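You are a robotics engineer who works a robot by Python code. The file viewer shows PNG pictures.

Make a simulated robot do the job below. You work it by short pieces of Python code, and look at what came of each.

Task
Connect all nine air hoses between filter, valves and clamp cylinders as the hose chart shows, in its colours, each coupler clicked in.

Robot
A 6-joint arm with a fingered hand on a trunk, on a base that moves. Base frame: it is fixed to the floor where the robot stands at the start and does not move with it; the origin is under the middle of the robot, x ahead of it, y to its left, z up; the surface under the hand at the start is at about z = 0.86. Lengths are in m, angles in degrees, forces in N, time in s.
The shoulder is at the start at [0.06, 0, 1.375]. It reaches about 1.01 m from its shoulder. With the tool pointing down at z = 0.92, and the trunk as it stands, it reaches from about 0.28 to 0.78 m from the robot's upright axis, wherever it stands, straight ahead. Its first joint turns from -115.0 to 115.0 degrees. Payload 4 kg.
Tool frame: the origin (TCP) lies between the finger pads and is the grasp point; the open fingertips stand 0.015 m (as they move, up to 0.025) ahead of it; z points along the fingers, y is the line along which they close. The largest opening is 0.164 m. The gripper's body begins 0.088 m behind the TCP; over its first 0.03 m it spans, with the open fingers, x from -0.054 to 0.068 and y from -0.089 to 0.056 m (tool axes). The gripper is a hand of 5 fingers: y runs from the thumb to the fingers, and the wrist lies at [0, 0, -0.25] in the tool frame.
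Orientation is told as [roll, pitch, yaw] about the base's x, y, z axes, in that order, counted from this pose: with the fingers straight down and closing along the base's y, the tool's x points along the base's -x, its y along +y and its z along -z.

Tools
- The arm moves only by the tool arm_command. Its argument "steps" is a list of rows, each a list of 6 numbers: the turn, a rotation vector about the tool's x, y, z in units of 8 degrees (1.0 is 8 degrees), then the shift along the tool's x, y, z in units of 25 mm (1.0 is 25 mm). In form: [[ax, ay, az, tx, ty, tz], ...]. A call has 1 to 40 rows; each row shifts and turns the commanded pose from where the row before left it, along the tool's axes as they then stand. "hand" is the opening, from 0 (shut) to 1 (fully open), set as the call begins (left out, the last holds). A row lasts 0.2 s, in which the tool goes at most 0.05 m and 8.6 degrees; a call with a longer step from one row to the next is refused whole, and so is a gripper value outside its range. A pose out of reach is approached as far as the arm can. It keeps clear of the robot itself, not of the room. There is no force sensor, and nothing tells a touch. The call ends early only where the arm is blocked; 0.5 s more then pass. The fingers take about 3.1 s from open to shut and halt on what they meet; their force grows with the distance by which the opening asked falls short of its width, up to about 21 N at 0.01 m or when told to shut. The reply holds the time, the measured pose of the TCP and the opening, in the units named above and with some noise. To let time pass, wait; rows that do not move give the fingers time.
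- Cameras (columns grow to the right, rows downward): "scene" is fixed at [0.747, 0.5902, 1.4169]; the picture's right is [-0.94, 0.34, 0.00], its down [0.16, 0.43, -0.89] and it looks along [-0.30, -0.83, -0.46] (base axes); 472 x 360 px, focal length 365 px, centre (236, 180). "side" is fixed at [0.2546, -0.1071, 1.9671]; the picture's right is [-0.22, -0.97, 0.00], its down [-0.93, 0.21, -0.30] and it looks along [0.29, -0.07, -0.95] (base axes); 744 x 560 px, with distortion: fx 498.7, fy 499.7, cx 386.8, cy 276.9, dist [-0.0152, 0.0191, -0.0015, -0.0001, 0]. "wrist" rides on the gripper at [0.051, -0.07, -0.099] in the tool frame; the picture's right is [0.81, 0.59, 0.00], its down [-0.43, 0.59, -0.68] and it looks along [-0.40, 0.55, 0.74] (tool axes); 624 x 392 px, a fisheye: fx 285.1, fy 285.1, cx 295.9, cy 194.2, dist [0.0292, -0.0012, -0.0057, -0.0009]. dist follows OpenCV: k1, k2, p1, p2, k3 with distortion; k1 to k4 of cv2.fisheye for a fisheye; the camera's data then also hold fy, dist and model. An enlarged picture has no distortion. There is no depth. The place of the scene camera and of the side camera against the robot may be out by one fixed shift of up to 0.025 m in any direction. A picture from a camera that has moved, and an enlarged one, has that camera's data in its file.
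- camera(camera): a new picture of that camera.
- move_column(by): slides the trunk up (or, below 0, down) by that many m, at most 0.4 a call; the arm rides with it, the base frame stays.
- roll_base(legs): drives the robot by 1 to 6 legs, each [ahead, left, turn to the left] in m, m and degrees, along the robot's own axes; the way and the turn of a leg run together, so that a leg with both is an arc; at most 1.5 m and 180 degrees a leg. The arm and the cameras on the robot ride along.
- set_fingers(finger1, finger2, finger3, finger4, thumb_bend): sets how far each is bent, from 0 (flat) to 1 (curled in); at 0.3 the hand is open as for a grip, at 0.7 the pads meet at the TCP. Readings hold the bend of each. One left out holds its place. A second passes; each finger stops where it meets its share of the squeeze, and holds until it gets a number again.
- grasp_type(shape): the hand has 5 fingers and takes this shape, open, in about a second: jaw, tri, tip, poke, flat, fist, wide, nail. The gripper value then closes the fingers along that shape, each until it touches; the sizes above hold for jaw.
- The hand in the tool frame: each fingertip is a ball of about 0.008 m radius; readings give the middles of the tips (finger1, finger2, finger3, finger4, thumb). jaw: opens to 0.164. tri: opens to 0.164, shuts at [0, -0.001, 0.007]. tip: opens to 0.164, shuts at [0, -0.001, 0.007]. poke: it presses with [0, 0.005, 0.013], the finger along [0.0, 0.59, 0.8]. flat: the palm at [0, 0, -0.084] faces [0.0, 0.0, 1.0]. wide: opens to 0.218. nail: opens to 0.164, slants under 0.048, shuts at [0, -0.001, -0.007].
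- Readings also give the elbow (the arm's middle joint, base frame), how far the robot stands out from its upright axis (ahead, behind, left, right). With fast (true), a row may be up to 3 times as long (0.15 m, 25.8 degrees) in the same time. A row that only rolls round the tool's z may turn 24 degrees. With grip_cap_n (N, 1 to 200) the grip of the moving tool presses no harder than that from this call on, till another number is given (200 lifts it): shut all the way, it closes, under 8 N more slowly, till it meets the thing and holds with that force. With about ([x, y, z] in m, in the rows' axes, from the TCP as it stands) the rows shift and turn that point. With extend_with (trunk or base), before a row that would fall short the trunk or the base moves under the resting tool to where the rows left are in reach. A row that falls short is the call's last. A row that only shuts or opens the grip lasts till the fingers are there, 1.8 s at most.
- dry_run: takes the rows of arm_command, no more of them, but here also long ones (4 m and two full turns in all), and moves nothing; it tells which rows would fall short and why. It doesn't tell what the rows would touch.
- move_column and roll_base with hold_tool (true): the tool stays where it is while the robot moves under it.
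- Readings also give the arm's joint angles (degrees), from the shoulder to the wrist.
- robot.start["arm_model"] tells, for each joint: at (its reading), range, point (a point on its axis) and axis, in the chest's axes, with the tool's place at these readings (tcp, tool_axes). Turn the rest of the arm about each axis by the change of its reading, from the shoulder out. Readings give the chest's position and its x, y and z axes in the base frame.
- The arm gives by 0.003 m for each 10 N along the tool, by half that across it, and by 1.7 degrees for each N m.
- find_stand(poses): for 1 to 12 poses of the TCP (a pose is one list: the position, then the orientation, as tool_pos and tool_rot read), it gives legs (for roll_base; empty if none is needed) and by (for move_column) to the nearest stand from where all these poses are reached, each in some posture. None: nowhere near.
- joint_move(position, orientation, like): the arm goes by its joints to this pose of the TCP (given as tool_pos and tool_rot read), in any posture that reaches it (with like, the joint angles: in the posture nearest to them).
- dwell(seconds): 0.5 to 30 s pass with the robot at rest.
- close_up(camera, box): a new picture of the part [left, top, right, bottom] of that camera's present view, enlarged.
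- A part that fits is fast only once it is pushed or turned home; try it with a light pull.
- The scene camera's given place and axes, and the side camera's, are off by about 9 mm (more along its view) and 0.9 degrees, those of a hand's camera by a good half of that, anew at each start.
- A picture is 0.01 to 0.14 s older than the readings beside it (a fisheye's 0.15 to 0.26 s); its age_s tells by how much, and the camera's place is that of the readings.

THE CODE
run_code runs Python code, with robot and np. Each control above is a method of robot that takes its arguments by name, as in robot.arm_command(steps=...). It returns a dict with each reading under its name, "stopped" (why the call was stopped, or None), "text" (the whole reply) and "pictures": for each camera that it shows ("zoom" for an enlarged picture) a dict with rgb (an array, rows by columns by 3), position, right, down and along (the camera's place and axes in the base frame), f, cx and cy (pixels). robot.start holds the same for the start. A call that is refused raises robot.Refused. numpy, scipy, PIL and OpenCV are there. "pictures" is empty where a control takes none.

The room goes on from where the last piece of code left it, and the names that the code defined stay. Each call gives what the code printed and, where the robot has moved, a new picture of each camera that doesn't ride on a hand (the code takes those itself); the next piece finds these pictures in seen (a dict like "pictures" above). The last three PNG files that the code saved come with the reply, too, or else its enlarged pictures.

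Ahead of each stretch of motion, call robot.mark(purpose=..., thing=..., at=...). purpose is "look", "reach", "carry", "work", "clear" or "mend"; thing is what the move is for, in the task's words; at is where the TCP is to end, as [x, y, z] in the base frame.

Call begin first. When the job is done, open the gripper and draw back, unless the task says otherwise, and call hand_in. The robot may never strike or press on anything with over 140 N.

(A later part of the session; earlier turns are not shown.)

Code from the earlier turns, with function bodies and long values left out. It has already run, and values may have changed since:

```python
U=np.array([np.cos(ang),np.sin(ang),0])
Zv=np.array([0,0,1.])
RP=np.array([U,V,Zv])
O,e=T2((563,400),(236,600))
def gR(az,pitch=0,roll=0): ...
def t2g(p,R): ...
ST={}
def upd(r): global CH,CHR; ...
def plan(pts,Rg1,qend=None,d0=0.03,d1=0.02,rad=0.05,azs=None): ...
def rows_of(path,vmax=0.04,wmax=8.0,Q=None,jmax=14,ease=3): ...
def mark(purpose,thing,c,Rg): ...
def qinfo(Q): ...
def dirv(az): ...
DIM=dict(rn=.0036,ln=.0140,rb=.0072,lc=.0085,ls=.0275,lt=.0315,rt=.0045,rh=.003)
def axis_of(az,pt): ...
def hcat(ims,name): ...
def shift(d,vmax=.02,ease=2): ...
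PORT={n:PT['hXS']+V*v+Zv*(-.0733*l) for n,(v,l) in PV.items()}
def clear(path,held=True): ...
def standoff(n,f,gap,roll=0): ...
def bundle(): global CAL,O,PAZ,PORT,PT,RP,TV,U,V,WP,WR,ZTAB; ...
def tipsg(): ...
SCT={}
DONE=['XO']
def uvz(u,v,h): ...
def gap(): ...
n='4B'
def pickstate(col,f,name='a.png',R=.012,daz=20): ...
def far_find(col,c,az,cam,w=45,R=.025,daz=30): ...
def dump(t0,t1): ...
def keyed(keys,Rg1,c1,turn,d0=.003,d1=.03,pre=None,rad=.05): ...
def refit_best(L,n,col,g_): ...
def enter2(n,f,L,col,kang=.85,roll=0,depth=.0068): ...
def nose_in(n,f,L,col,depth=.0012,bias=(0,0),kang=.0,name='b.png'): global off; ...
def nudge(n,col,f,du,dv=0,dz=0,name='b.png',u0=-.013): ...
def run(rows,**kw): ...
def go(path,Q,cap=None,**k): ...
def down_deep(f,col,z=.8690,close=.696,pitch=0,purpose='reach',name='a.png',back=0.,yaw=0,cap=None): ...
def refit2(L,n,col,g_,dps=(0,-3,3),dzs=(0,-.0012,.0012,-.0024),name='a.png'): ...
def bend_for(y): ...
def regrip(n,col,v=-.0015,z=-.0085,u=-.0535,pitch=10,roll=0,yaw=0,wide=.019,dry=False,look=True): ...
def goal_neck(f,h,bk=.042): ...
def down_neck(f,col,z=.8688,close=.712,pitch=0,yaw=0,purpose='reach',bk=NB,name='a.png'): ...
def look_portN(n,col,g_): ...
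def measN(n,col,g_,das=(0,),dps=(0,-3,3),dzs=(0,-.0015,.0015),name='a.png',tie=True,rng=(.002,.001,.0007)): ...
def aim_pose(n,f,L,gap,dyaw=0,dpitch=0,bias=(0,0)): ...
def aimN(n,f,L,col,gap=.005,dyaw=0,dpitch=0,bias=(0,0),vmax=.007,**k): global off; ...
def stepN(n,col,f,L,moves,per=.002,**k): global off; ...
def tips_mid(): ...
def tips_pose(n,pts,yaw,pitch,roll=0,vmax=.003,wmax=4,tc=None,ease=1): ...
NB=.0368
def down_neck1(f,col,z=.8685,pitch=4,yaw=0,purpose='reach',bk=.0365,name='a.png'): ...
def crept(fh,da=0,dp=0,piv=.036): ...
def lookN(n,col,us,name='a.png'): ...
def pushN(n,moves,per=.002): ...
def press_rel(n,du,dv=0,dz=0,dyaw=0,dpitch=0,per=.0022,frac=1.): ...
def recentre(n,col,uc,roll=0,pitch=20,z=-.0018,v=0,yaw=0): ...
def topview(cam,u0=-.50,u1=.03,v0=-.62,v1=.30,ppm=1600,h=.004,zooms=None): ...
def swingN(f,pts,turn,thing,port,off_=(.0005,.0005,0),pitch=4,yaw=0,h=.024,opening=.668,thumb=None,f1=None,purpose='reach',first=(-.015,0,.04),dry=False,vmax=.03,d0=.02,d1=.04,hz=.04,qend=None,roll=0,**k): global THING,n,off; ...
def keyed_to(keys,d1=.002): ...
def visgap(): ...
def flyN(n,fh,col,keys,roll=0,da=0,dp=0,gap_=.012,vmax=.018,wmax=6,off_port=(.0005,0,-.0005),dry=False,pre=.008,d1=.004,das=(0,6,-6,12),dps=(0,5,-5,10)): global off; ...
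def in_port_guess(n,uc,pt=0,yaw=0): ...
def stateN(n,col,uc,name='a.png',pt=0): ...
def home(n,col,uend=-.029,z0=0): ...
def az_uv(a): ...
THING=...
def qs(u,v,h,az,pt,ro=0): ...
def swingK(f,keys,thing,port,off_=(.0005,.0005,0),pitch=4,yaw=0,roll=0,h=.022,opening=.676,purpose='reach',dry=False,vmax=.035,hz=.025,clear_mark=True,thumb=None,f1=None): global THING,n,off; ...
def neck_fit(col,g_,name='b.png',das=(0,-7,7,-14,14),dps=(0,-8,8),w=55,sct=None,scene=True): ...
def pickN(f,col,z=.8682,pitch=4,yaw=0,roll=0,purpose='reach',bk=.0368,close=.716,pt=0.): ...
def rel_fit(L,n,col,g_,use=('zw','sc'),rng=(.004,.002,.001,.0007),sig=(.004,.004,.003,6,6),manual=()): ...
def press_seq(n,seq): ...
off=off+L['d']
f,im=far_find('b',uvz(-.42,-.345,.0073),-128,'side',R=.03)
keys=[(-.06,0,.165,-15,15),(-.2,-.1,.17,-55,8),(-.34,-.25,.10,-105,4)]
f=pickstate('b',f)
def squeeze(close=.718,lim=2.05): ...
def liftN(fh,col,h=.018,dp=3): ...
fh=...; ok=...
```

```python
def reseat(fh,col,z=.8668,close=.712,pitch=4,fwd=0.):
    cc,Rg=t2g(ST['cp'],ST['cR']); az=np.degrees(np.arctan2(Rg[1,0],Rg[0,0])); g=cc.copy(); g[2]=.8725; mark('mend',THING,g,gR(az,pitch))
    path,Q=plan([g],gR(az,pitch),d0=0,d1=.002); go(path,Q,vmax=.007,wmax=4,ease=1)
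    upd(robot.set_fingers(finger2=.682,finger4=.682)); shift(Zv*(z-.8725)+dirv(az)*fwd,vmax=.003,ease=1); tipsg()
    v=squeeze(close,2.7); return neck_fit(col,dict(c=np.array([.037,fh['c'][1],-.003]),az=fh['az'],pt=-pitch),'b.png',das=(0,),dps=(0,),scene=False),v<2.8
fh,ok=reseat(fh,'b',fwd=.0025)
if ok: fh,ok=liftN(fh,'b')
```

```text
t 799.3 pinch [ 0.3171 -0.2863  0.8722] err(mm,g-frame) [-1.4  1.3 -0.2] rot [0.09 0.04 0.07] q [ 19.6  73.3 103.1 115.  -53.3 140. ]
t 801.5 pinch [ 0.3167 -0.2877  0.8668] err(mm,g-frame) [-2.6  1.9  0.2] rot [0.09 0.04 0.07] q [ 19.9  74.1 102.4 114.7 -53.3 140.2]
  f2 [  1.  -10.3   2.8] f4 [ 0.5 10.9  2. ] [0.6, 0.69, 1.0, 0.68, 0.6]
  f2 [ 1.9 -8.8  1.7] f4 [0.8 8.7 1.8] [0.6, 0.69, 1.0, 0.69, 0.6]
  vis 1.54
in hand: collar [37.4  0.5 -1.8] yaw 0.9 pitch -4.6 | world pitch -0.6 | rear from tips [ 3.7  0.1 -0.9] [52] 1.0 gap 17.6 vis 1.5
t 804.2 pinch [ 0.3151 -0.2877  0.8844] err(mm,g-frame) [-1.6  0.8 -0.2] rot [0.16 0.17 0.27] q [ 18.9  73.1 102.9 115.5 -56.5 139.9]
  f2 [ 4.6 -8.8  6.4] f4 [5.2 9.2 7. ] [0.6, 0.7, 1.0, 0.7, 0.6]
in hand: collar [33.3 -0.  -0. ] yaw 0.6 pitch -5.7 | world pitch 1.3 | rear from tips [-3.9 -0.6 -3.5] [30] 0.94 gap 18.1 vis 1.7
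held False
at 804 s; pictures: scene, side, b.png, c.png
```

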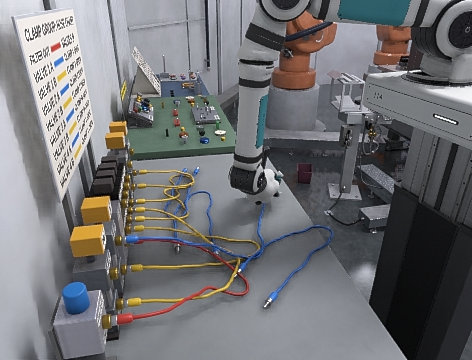

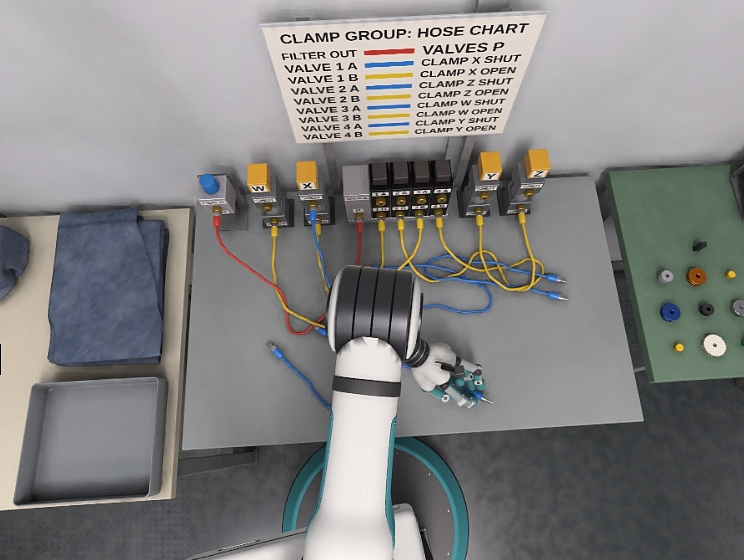

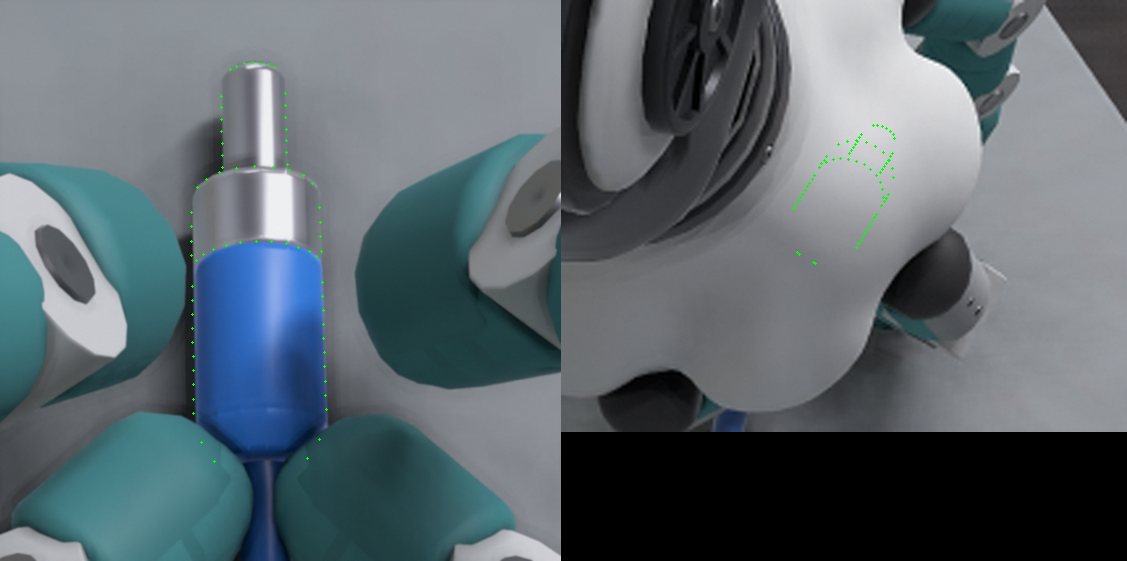

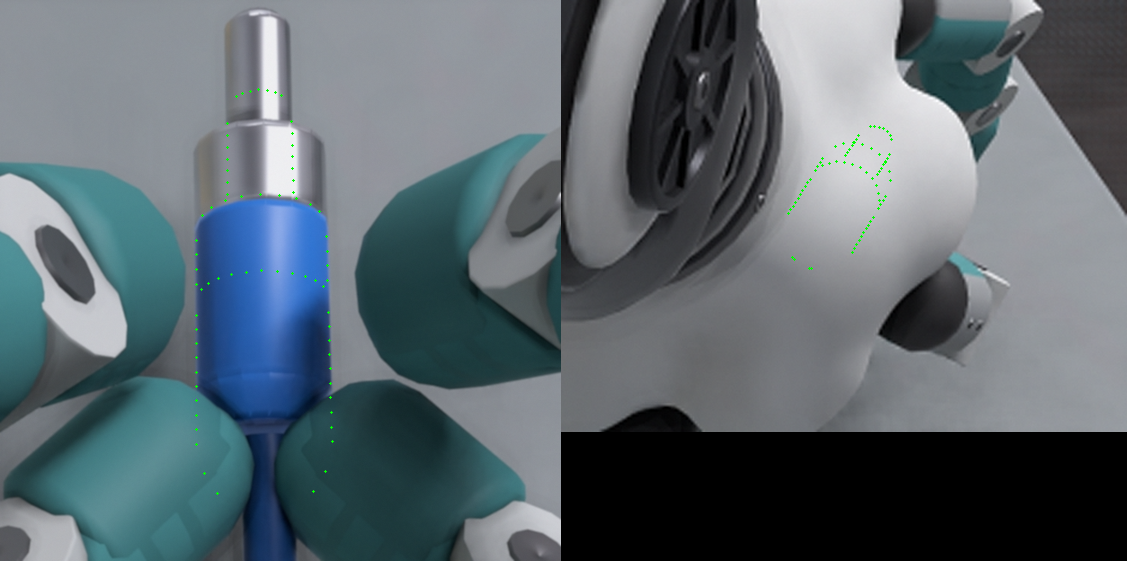

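```python
def guess_from_tips(az=0,pt=-4,back=.0372,dz=-.002):
    return dict(c=tips_mid()+axis_of(az,pt)*back+Zv*dz,az=az,pt=pt)
fh=neck_fit('b',guess_from_tips(),'c.png',das=(0,),dps=(0,-5),scene=False)
```

```text
in hand: collar [41.4  0.2  1.1] yaw 0.9 pitch -2.9 | world pitch 4.1 | rear from tips [ 4.1 -0.5 -3.9] [64] 0.99 gap 18.1 vis 1.6
at 804 s; pictures: c.png
```

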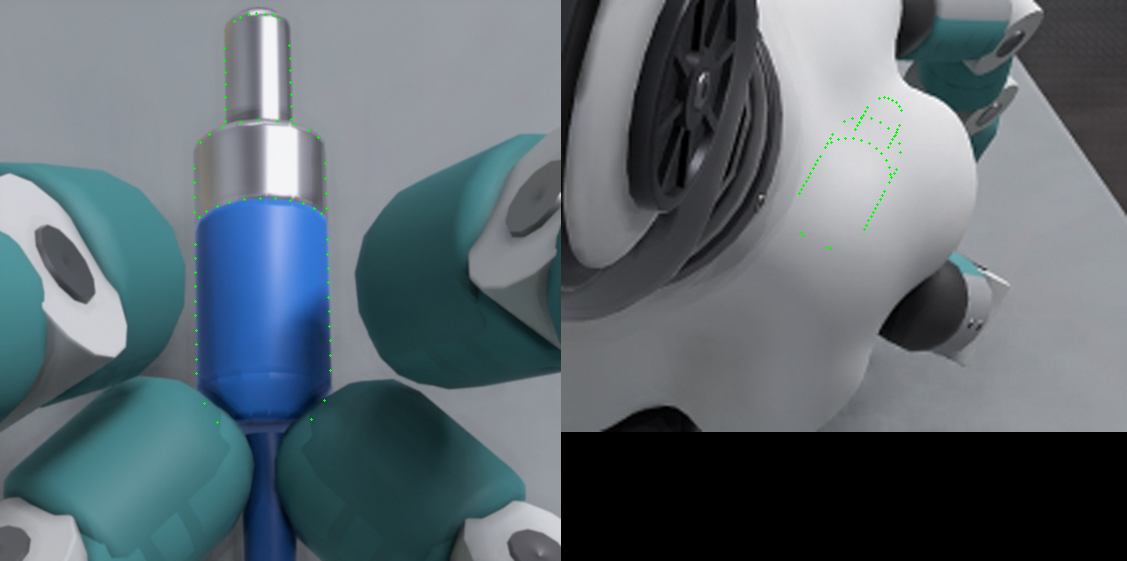

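```python
def standoff2(n,g,gap,roll=0,wp=0,wy=0):
    Rc=gR(PAZ+wy,wp,roll); Rg=Rc@gR(g['az'],g['pt']).T; return PORT[n]-U*gap-axis_of(PAZ+wy,wp)*DIM['ln']-Rg@g['c'],Rg
def flyN(n,fh,col,keys,roll=0,da=0,dp=0,gap_=.010,vmax=.02,wmax=6,off_port=(.0005,0,-.0003),dry=False,pre=.004,d1=.004,das=(0,5,-5),dps=(0,5,-5),wp=10,wy=0):
    global off
    g_=crept(fh,da,dp); off_=np.array(off_port); c1,Rg1=standoff2(n,g_,gap_,roll,wp,wy); c1=c1-off_
    path,Q,ix=keyed(keys,Rg1,c1,0,d1=d1,pre=U*pre-Zv*pre); qinfo(Q)
    if dry: clear(path); print('rows',len(rows_of(path,Q=Q,vmax=vmax,wmax=wmax))); print(np.round(Q[ix]).astype(int)); return
    t0=tips_mid(); mark('carry',THING,c1,Rg1); go(path,Q,vmax=vmax,wmax=wmax); tipsg(); off=off_; print('vis %.2f'%visgap())
    g_['c']=g_['c']+(tips_mid()-t0)*.8
    return measN(n,col,g_,das=das,dps=dps,dzs=(0,),rng=(.004,.002,.001,.0007))
keys=[(-.34,-.342,.05,-106,11),(-.25,-.342,.075,-82,15),(-.15,-.295,.115,-58,21),(-.088,-.21,.155,-35,25),(-.072,-.16,.162,-20,22)]
flyN(n,fh,'b',keys,da=-1,dp=2,dry=True,wy=-3)
f,L=flyN(n,fh,'b',keys,da=-1,dp=2,wy=-3)
```

```text
q min [ 14.  61. 103.  -7. -71. 140.] max [ 19.  73. 116. 116. -51. 145.] end [ 18.  62. 111.  -6. -51. 145.] ok True
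max u (mm) [-240. -255. -255. -219. -186. -148. -113.  -85.  -57.  -36.  -26.] worst -26
min h (mm) [ 14.  30.  46.  60.  75.  90. 103. 117. 130. 137. 100.] worst 14
nose pitch [7, 10, 12, 14, 17, 19, 22, 24, 25, 22, 11]
rows 28
[[ 17  71 109  89 -59 143]
 [ 17  69 111  65 -63 144]
 [ 16  67 112  43 -68 143]
 [ 14  63 114  21 -71 143]
 [ 17  61 115   3 -66 144]]
q min [ 14.  61. 103.  -7. -71. 140.] max [ 19.  73. 116. 116. -51. 145.] end [ 18.  62. 111.  -6. -51. 145.] ok True
t 810.4 pinch [ 0.6768 -0.1796  0.9709] err(mm,g-frame) [ 2.8  0.2 -0.7] rot [-0.02 -0.03  0.19] q [ 18.3  61.9 110.2  -6.5 -51.2 144.9]
  f2 [ 4.6 -8.8  6.4] f4 [5.2 9.2 7. ] [0.6, 0.7, 1.0, 0.7, 0.6]
vis 1.81
scene tie [-1.1 -0.1  0.1] 19 0.05
cam shift [0.4 0.1 0.4] hole (boss [0.7 0.3 0.6]) slide -0.1 | tip u,v,z [-9.4 -0.  -0.8] yaw -3.3 pitch 8.0 [54, 39] 0.9 | in hand [41.4 -0.5  1.7] -0.4 -2.9
gap 18.1
at 811 s; pictures: scene, side, a.png
```

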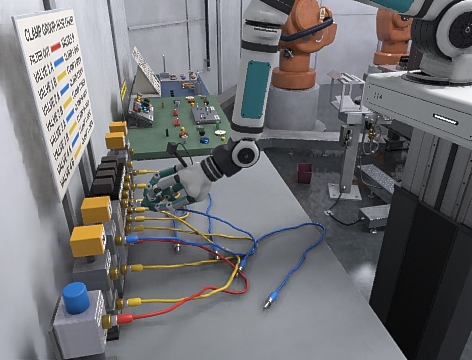

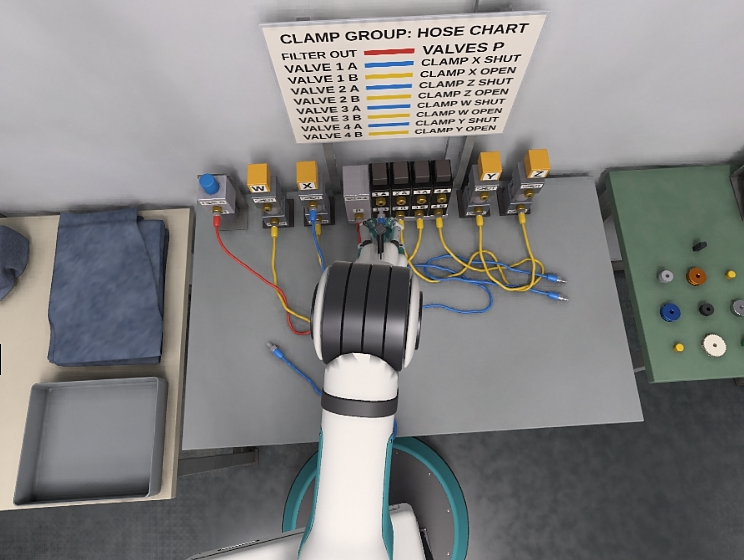

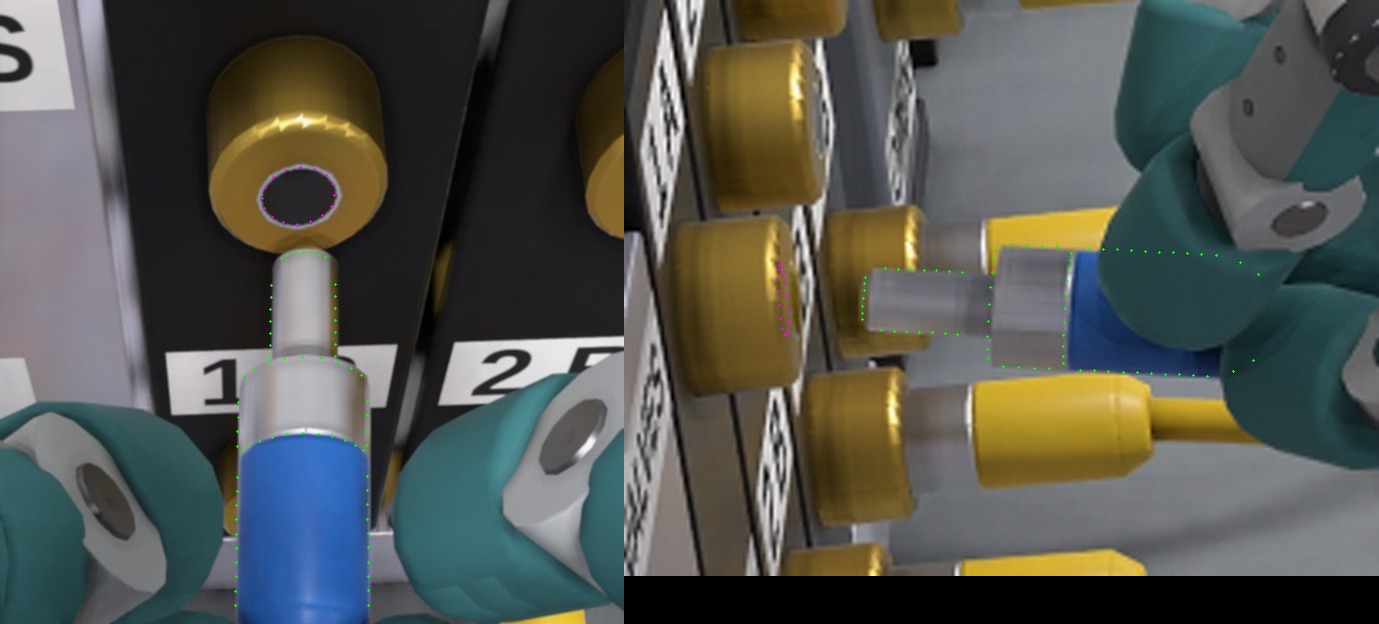

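```python
def fix_tie(n):
    d=RP@SCT[n]; d[0]=0; SCT[n]=RP.T@d
fix_tie(n)
f,L=aimN(n,f,L,'b',gap=.004,dyaw=2.5,dpitch=-3,bias=(0,0),vmax=.004,das=(0,),dps=(0,2,-2),dzs=(0,.001)); print('vis',visgap())
```

```text
q min [ 18.  60. 110. -11. -51. 145.] max [ 20.  62. 111.  -6. -46. 146.] end [ 20.  60. 110. -11. -46. 146.] ok True
t 811.5 pinch [ 0.6801 -0.1817  0.9737] err(mm,g-frame) [ 1.6  0.9 -1.3] rot [-0.02  0.08  0.2 ] q [ 19.6  60.1 109.6 -11.2 -45.9 146.1]
  f2 [ 4.6 -8.8  6.4] f4 [5.2 9.2 7. ] [0.6, 0.7, 1.0, 0.7, 0.6]
cam shift [-0.2 -0.4 -0.1] hole (boss [-0.1 -0.4 -0. ]) slide 1.6 | tip u,v,z [-4.2 -1.   0.2] yaw -1.8 pitch 5.5 [53, 48] 0.95 | in hand [41.5 -0.9  1.8] -1.4 -2.5
gap 18.1
vis 1.6193910256410253
at 811 s; pictures: scene, side, a.png
```

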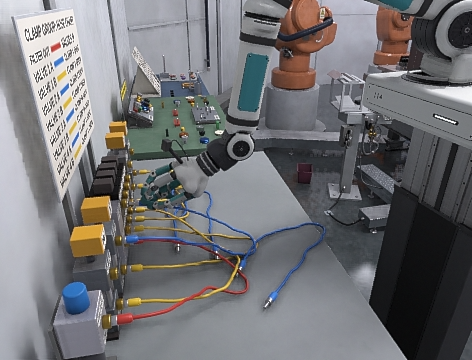

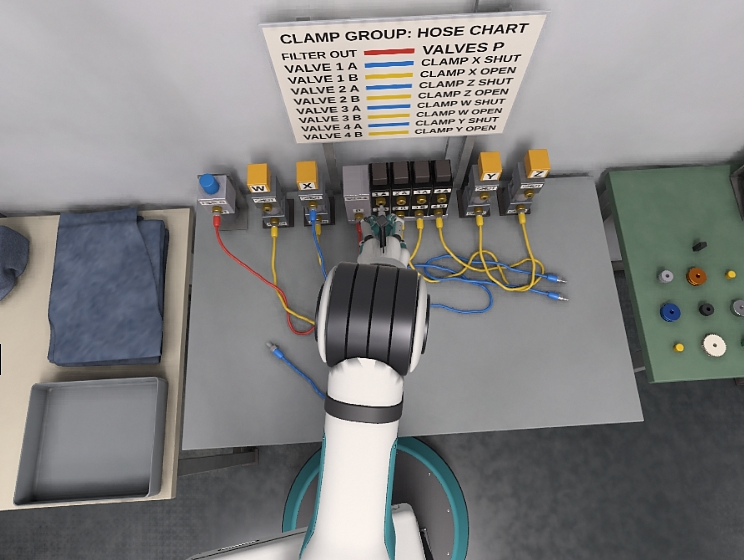

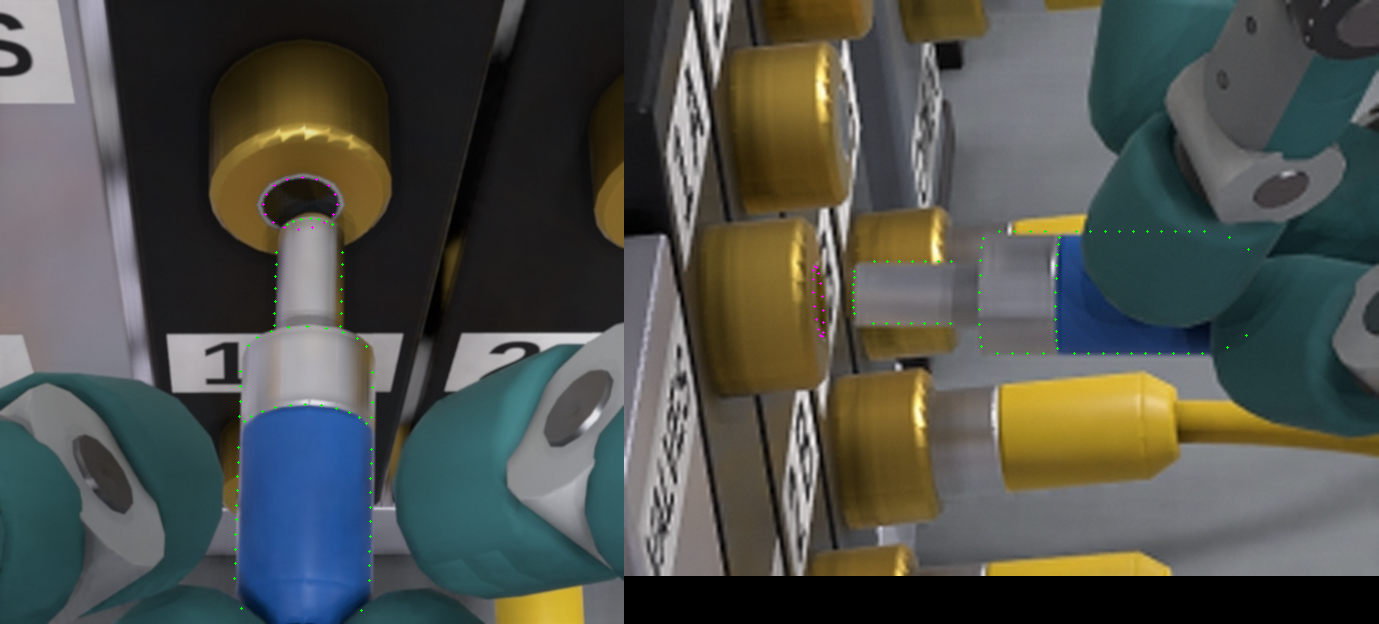

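```python
off=off+L['d']; L['d']=np.zeros(3)
m=press_seq(n,[(1.5,.9,-.1,0,0),(2.3,0,0,0,0),(2.5,0,.4,0,0),(2.5,-.3,2,0,0),(2.5,-.3,3,0,0),(2,-.3,2.5,0,0)])
f,L=stateN(n,'b',-.0125,pt=3); print('vis',visgap())
```

```text
t 813.1 pinch [ 0.6932 -0.1834  0.9811] err(mm,g-frame) [ 1.5  1.4 -1.7] rot [-0.02  0.08  0.2 ] q [ 19.2  59.6 107.9 -11.2 -43.7 146.6]
  f2 [-0.4 -9.5 -1.1] f4 [-0.6  9.4 -0.5] [0.6, 0.69, 1.0, 0.69, 0.6]
   tips mid (reading) [-46.    2.2  -3.3] f2 [-46.   -7.3  -3.5] f4 [-46.1  11.6  -3. ]
cam shift [-1.2  1.1 -0.9] hole (boss [-1.1  1.6 -0.8]) slide 2.0 | tip u,v,z [ 4.6  0.2 -5.7] yaw -1.5 pitch -1.4 [38, 25] 0.97 | in hand [36.6 -0.9 -8.6] -1.1 -9.3
gap 18.9
collar u -10.4 rear [-42.8   1.4  -4.5] give [ 1.7  1.4 -1.5]
vis 1.657051282051282
at 813 s; pictures: scene, side, a.png
```

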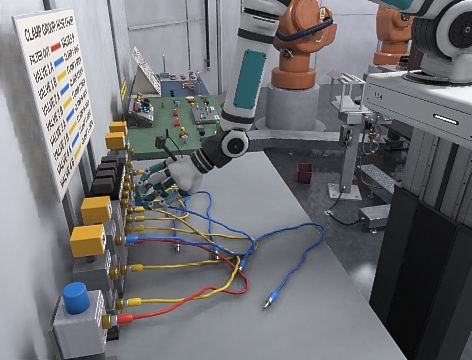

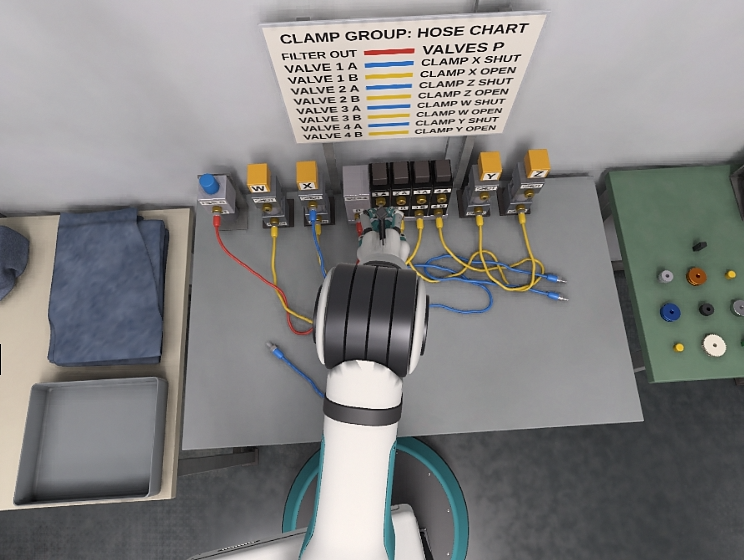

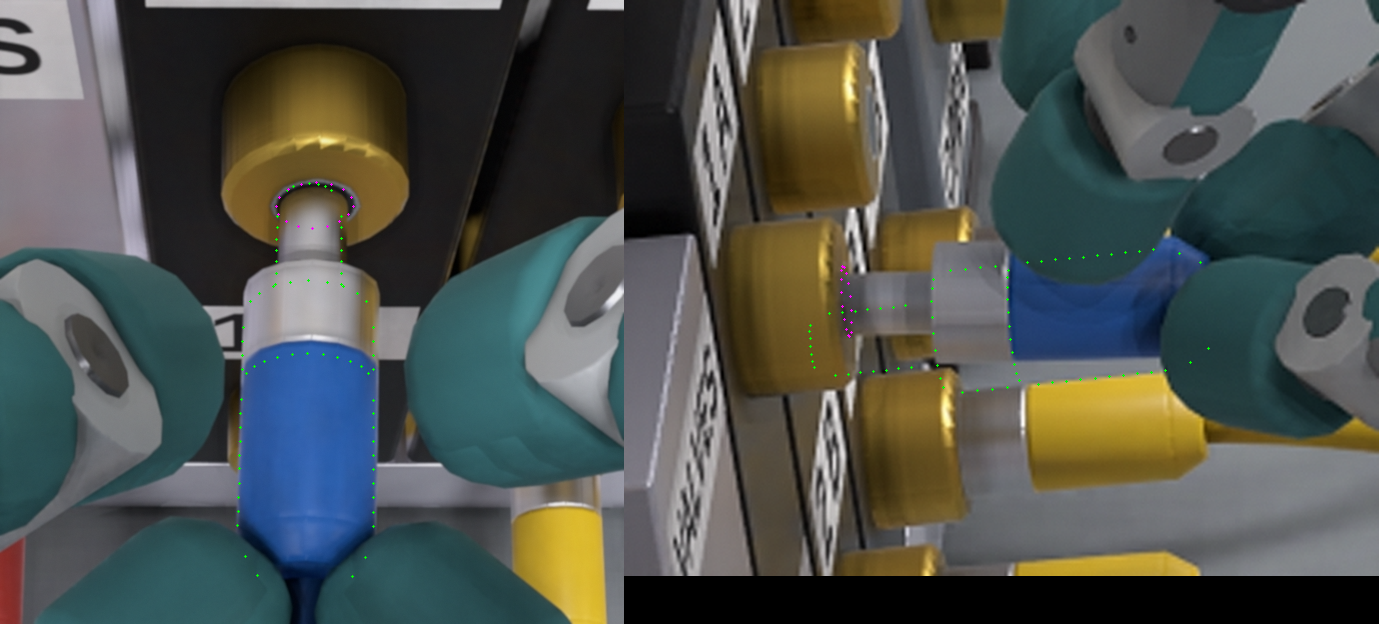

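```python
m=press_seq(n,[(1.5,-.7,2.3,0,0),(2.5,-.5,2,0,1),(2.5,-.2,.8,0,1),(2.5,0,.4,0,1)])
u=lookN(n,'b',(-.006,-.004,-.008,-.010)); print('vis',visgap())
```

```text
t 814.4 pinch [ 0.6964 -0.1864  0.9855] err(mm,g-frame) [-3.9  0.5 -2. ] rot [-0.2   0.78  0.22] q [ 19.3  60.2 107.7 -11.  -46.3 146.3]
  f2 [ 3.2 -9.4  3.8] f4 [4.2 9.5 4.8] [0.6, 0.7, 1.0, 0.7, 0.6]
   tips mid (reading) [-39.1  -0.2   6.8] f2 [-39.6  -9.6   6.3] f4 [-38.7   9.3   7.3]
   collar u -5.5 pitch -3.5 [24] give [-3.5  0.4 -2.6]
gap 19.0
vis 1.9583333333333333
at 815 s; pictures: scene, side, a.png
```

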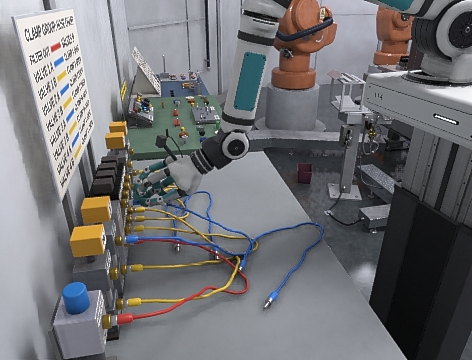

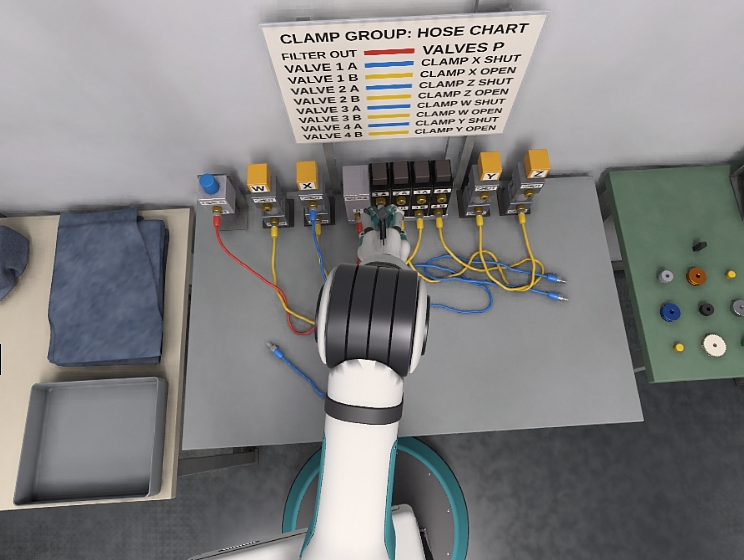

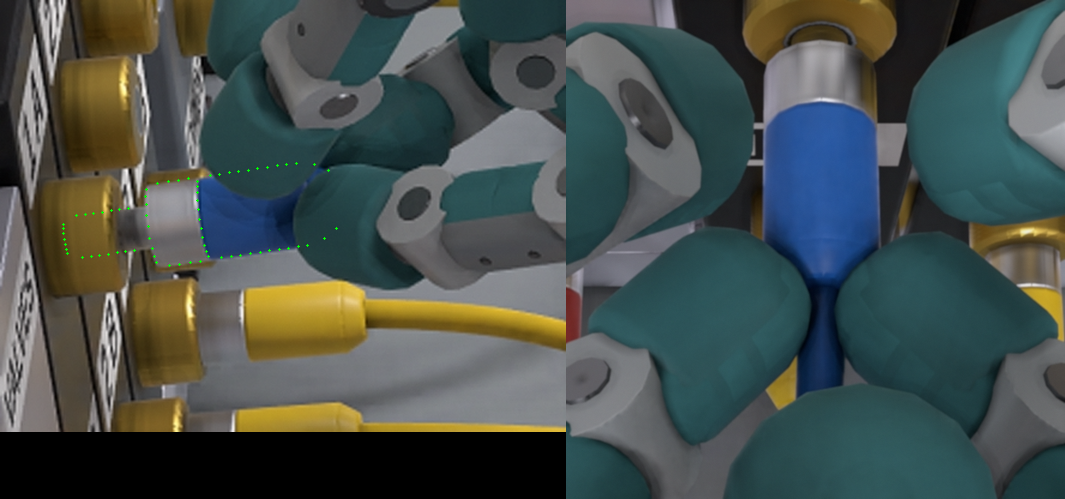

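```python
def finish(n,col,uc,roll=0,back=.005,dz=-.0015):
    pushN(n,[(-back,0,dz)],per=.004)
    m=recentre(n,col,uc,z=-.0016,roll=roll); u=lookN(n,col,(uc,uc-.002,uc+.002,uc-.004),'c.png')
    if abs(u-uc)<.0015 and abs(m[1])<.002 and -.0035<m[2]<.0015 and 18<gap()<21.5: return home(n,col,uend=-.0285)
    print('CHECK'); return False
ok=finish(n,'b',-.0055,dz=-.003)
```

```text
t 815.3 pinch [ 0.6973 -0.186   0.9853] err(mm,g-frame) [ 2.1  1.  -0.3] rot [ 0.13 -0.31  0.32] q [ 19.5  60.6 107.6 -11.4 -47.7 146.7]
  f2 [ 0.5 -6.9  1.5] f4 [-0.7  8.7  0.7] [0.6, 0.7, 1.0, 0.7, 0.6]
   tips mid (reading) [-41.5   1.3   2.8] f2 [-41.   -6.5   3.3] f4 [-42.1   9.1   2.3]
t 817.3 pinch [ 0.6952 -0.1863  0.9791] err(mm,g-frame) [ 2.7 -0.4 -2.9] rot [-0.18  0.    0.03] q [ 20.1  66.3 107.1 -11.2 -61.6 145.3]
  f2 [ -0.9 -15.1  -1. ] f4 [ 0.3 14.9  0.1] [0.6, 0.66, 1.0, 0.66, 0.6]
   tips mid (reading) [-43.3  -0.4  -4.9] f2 [-43.7 -15.4  -5.6] f4 [-43.   14.6  -4.3]
  f2 [ 1.4 -9.7  1.5] f4 [ 1.  10.   1.4] [0.6, 0.68, 1.0, 0.69, 0.6]
   tips mid (reading) [-46.3   1.1  -2.8] f2 [-46.2  -8.8  -2.6] f4 [-46.5  10.9  -2.9]
   collar u -5.4 pitch 2.2 [31] give [-0.2  0.8 -1.9]
gap 19.7
t 819.9 pinch [ 0.7012 -0.1859  0.9808] err(mm,g-frame) [-7.7  1.  -0.3] rot [-0.07  0.54  0.18] q [ 19.7  66.2 105.6 -10.9 -59.4 145.7]
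  f2 [ 3.3 -9.3  2.3] f4 [3.3 9.6 1.2] [0.6, 0.69, 1.0, 0.69, 0.6]
   tips mid (reading) [-34.9   1.3  -0. ] f2 [-35.   -8.2   0.6] f4 [-34.7  10.7  -0.6]
   collar u 0.1 pitch 0.7 [27] give [-7.1  1.  -2.9]
gap 18.9
1A sleeve front -8.80 boss front 0.00 -> 8.80 [8.8 8.8]
t 821.2 pinch [ 0.6954 -0.1847  0.9821] err(mm,g-frame) [ 2.5  1.2 -1.3] rot [-0.11 -0.08  0.17] q [ 20.   65.9 107.2 -11.1 -61.4 145.3]
  f2 [  0.9 -10.2   0.4] f4 [ 2.4 11.3  1.2] [0.6, 0.68, 1.0, 0.68, 0.6]
   tips mid (reading) [-42.1   1.8  -0.1] f2 [-42.6  -8.9  -0.7] f4 [-41.5  12.6   0.5]
   collar u 0.2 pitch -0.1 [29] give [ 2.8  1.2 -0.4]
1A sleeve front -8.74 boss front 0.01 -> 8.75 [8.75]
SEATED 8.750554846210852
at 821 s; pictures: scene, side, c.png, b.png, a.png
```

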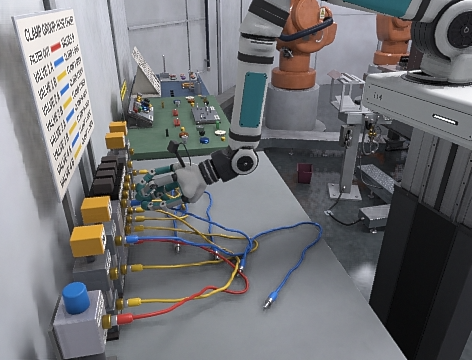

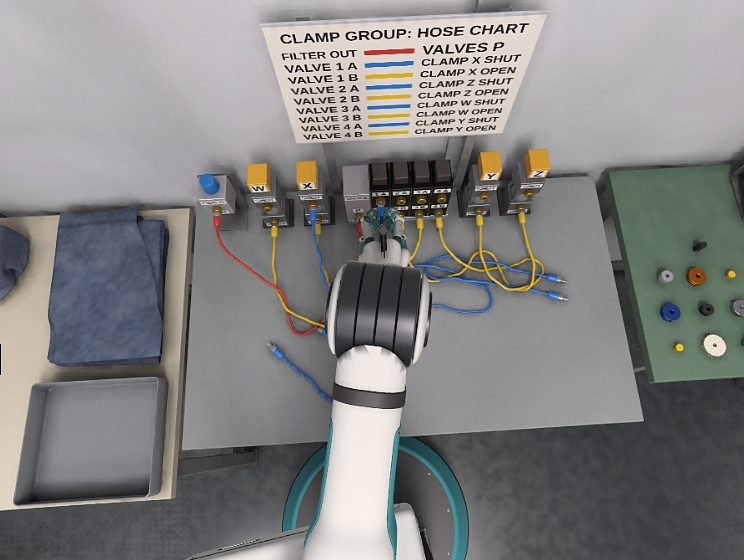

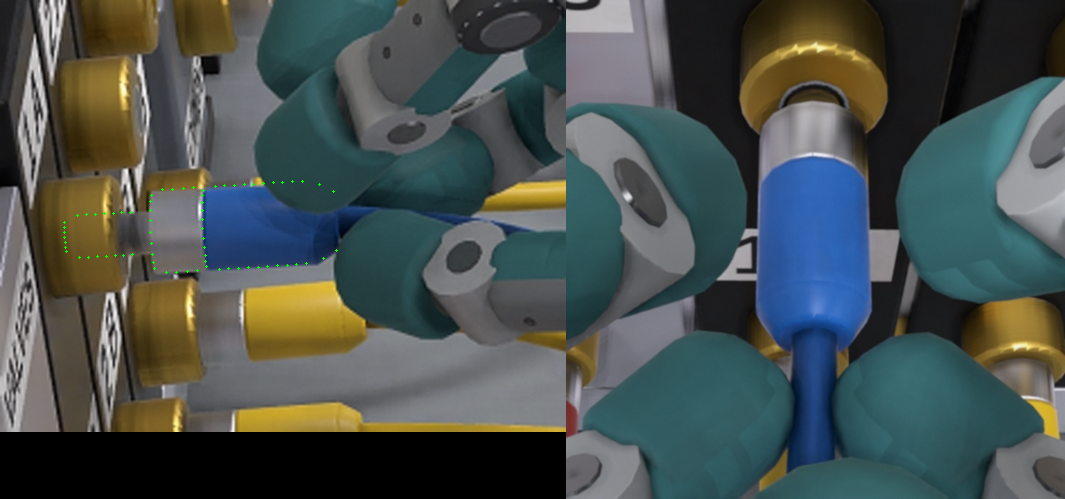

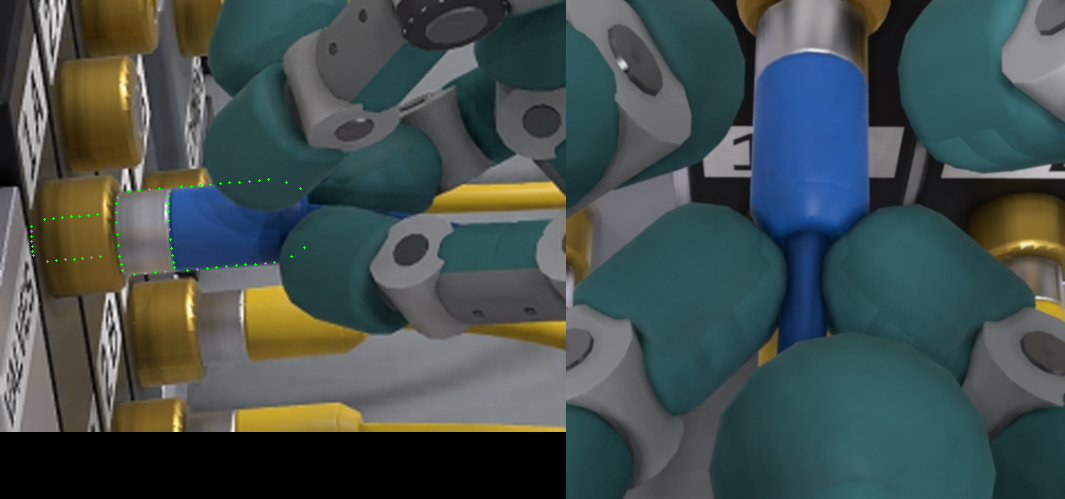

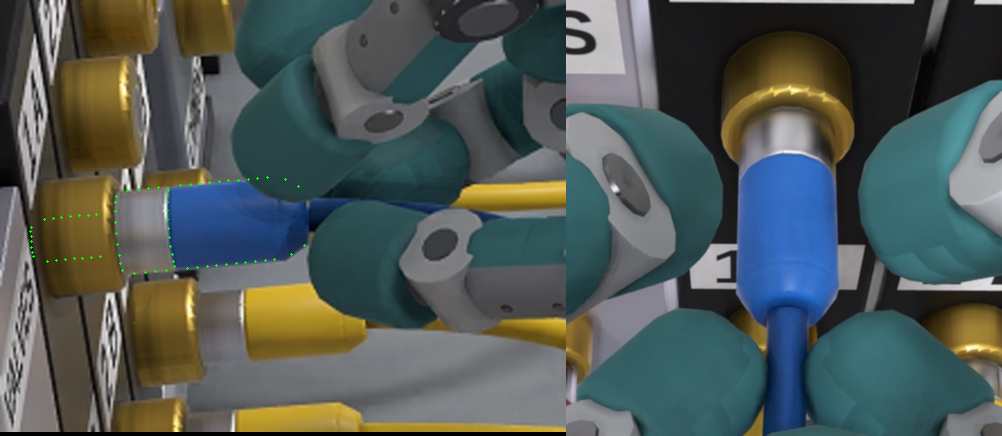

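```python
DONE.append('1A') if isinstance(DONE,list) else DONE.add('1A')
topview('scene',-.56,-.05,-.62,.2,ppm=1700).save('a.png')
```

```text
at 821 s; pictures: a.png
```

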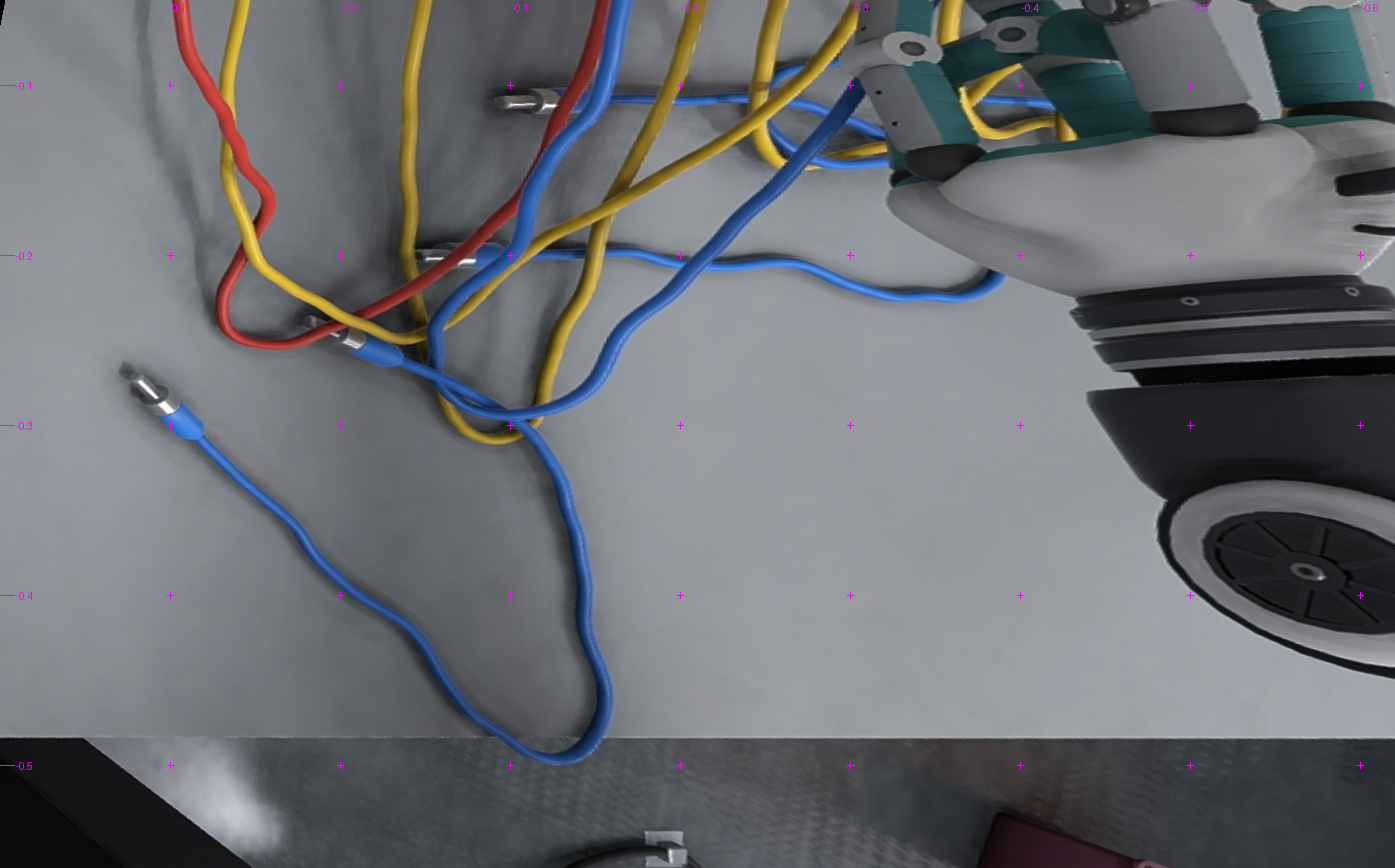

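```python
def chain(*keylists):
    sv=dict(ST); out=[]
    try:
        for ks in keylists:
            path,Q,ix=keyed_to(ks); qinfo(Q); out.append((path,Q)); ST['cp'],ST['cR']=path[-1]; ST['q']=Q[-1]
    finally: ST.update(sv)
    return out
k1=[(-.06,-.15,.168,-8,15),(-.25,-.14,.16,10,3),(-.43,-.12,.07,30,-8),(-.452,-.12,.035,33,-10),(-.452,-.12,.0095,33,-10)]
k2=[(-.468,-.17,.009,42,-10),(-.468,-.28,.009,55,-10),(-.455,-.43,.009,62,-10)]
S=chain(k1,k2); clear(S[0][0],False)
```

```text
q min [ 20.  46. 107. -63. -61. 105.] max [ 59.  70. 142. -11. -44. 147.] end [ 59.  70. 136. -62. -44. 105.] ok True
q min [  59.   66.   83. -152.  -57.  105.] max [ 78.  74. 136. -62. -34. 161.] end [  78.   74.   83. -152.  -57.  161.] ok True
max u (mm) [ -25.  -46.  -91. -137. -184. -229. -272. -313. -355. -392. -405.] worst -25
min h (mm) [108. 149. 155. 153. 151. 140. 120.  98.  76.  47.   0.] worst 0
nose pitch [20, 15, 11, 8, 5, 2, -1, -4, -6, -9, -10]
at 821 s; pictures: none, as the robot has not moved
```

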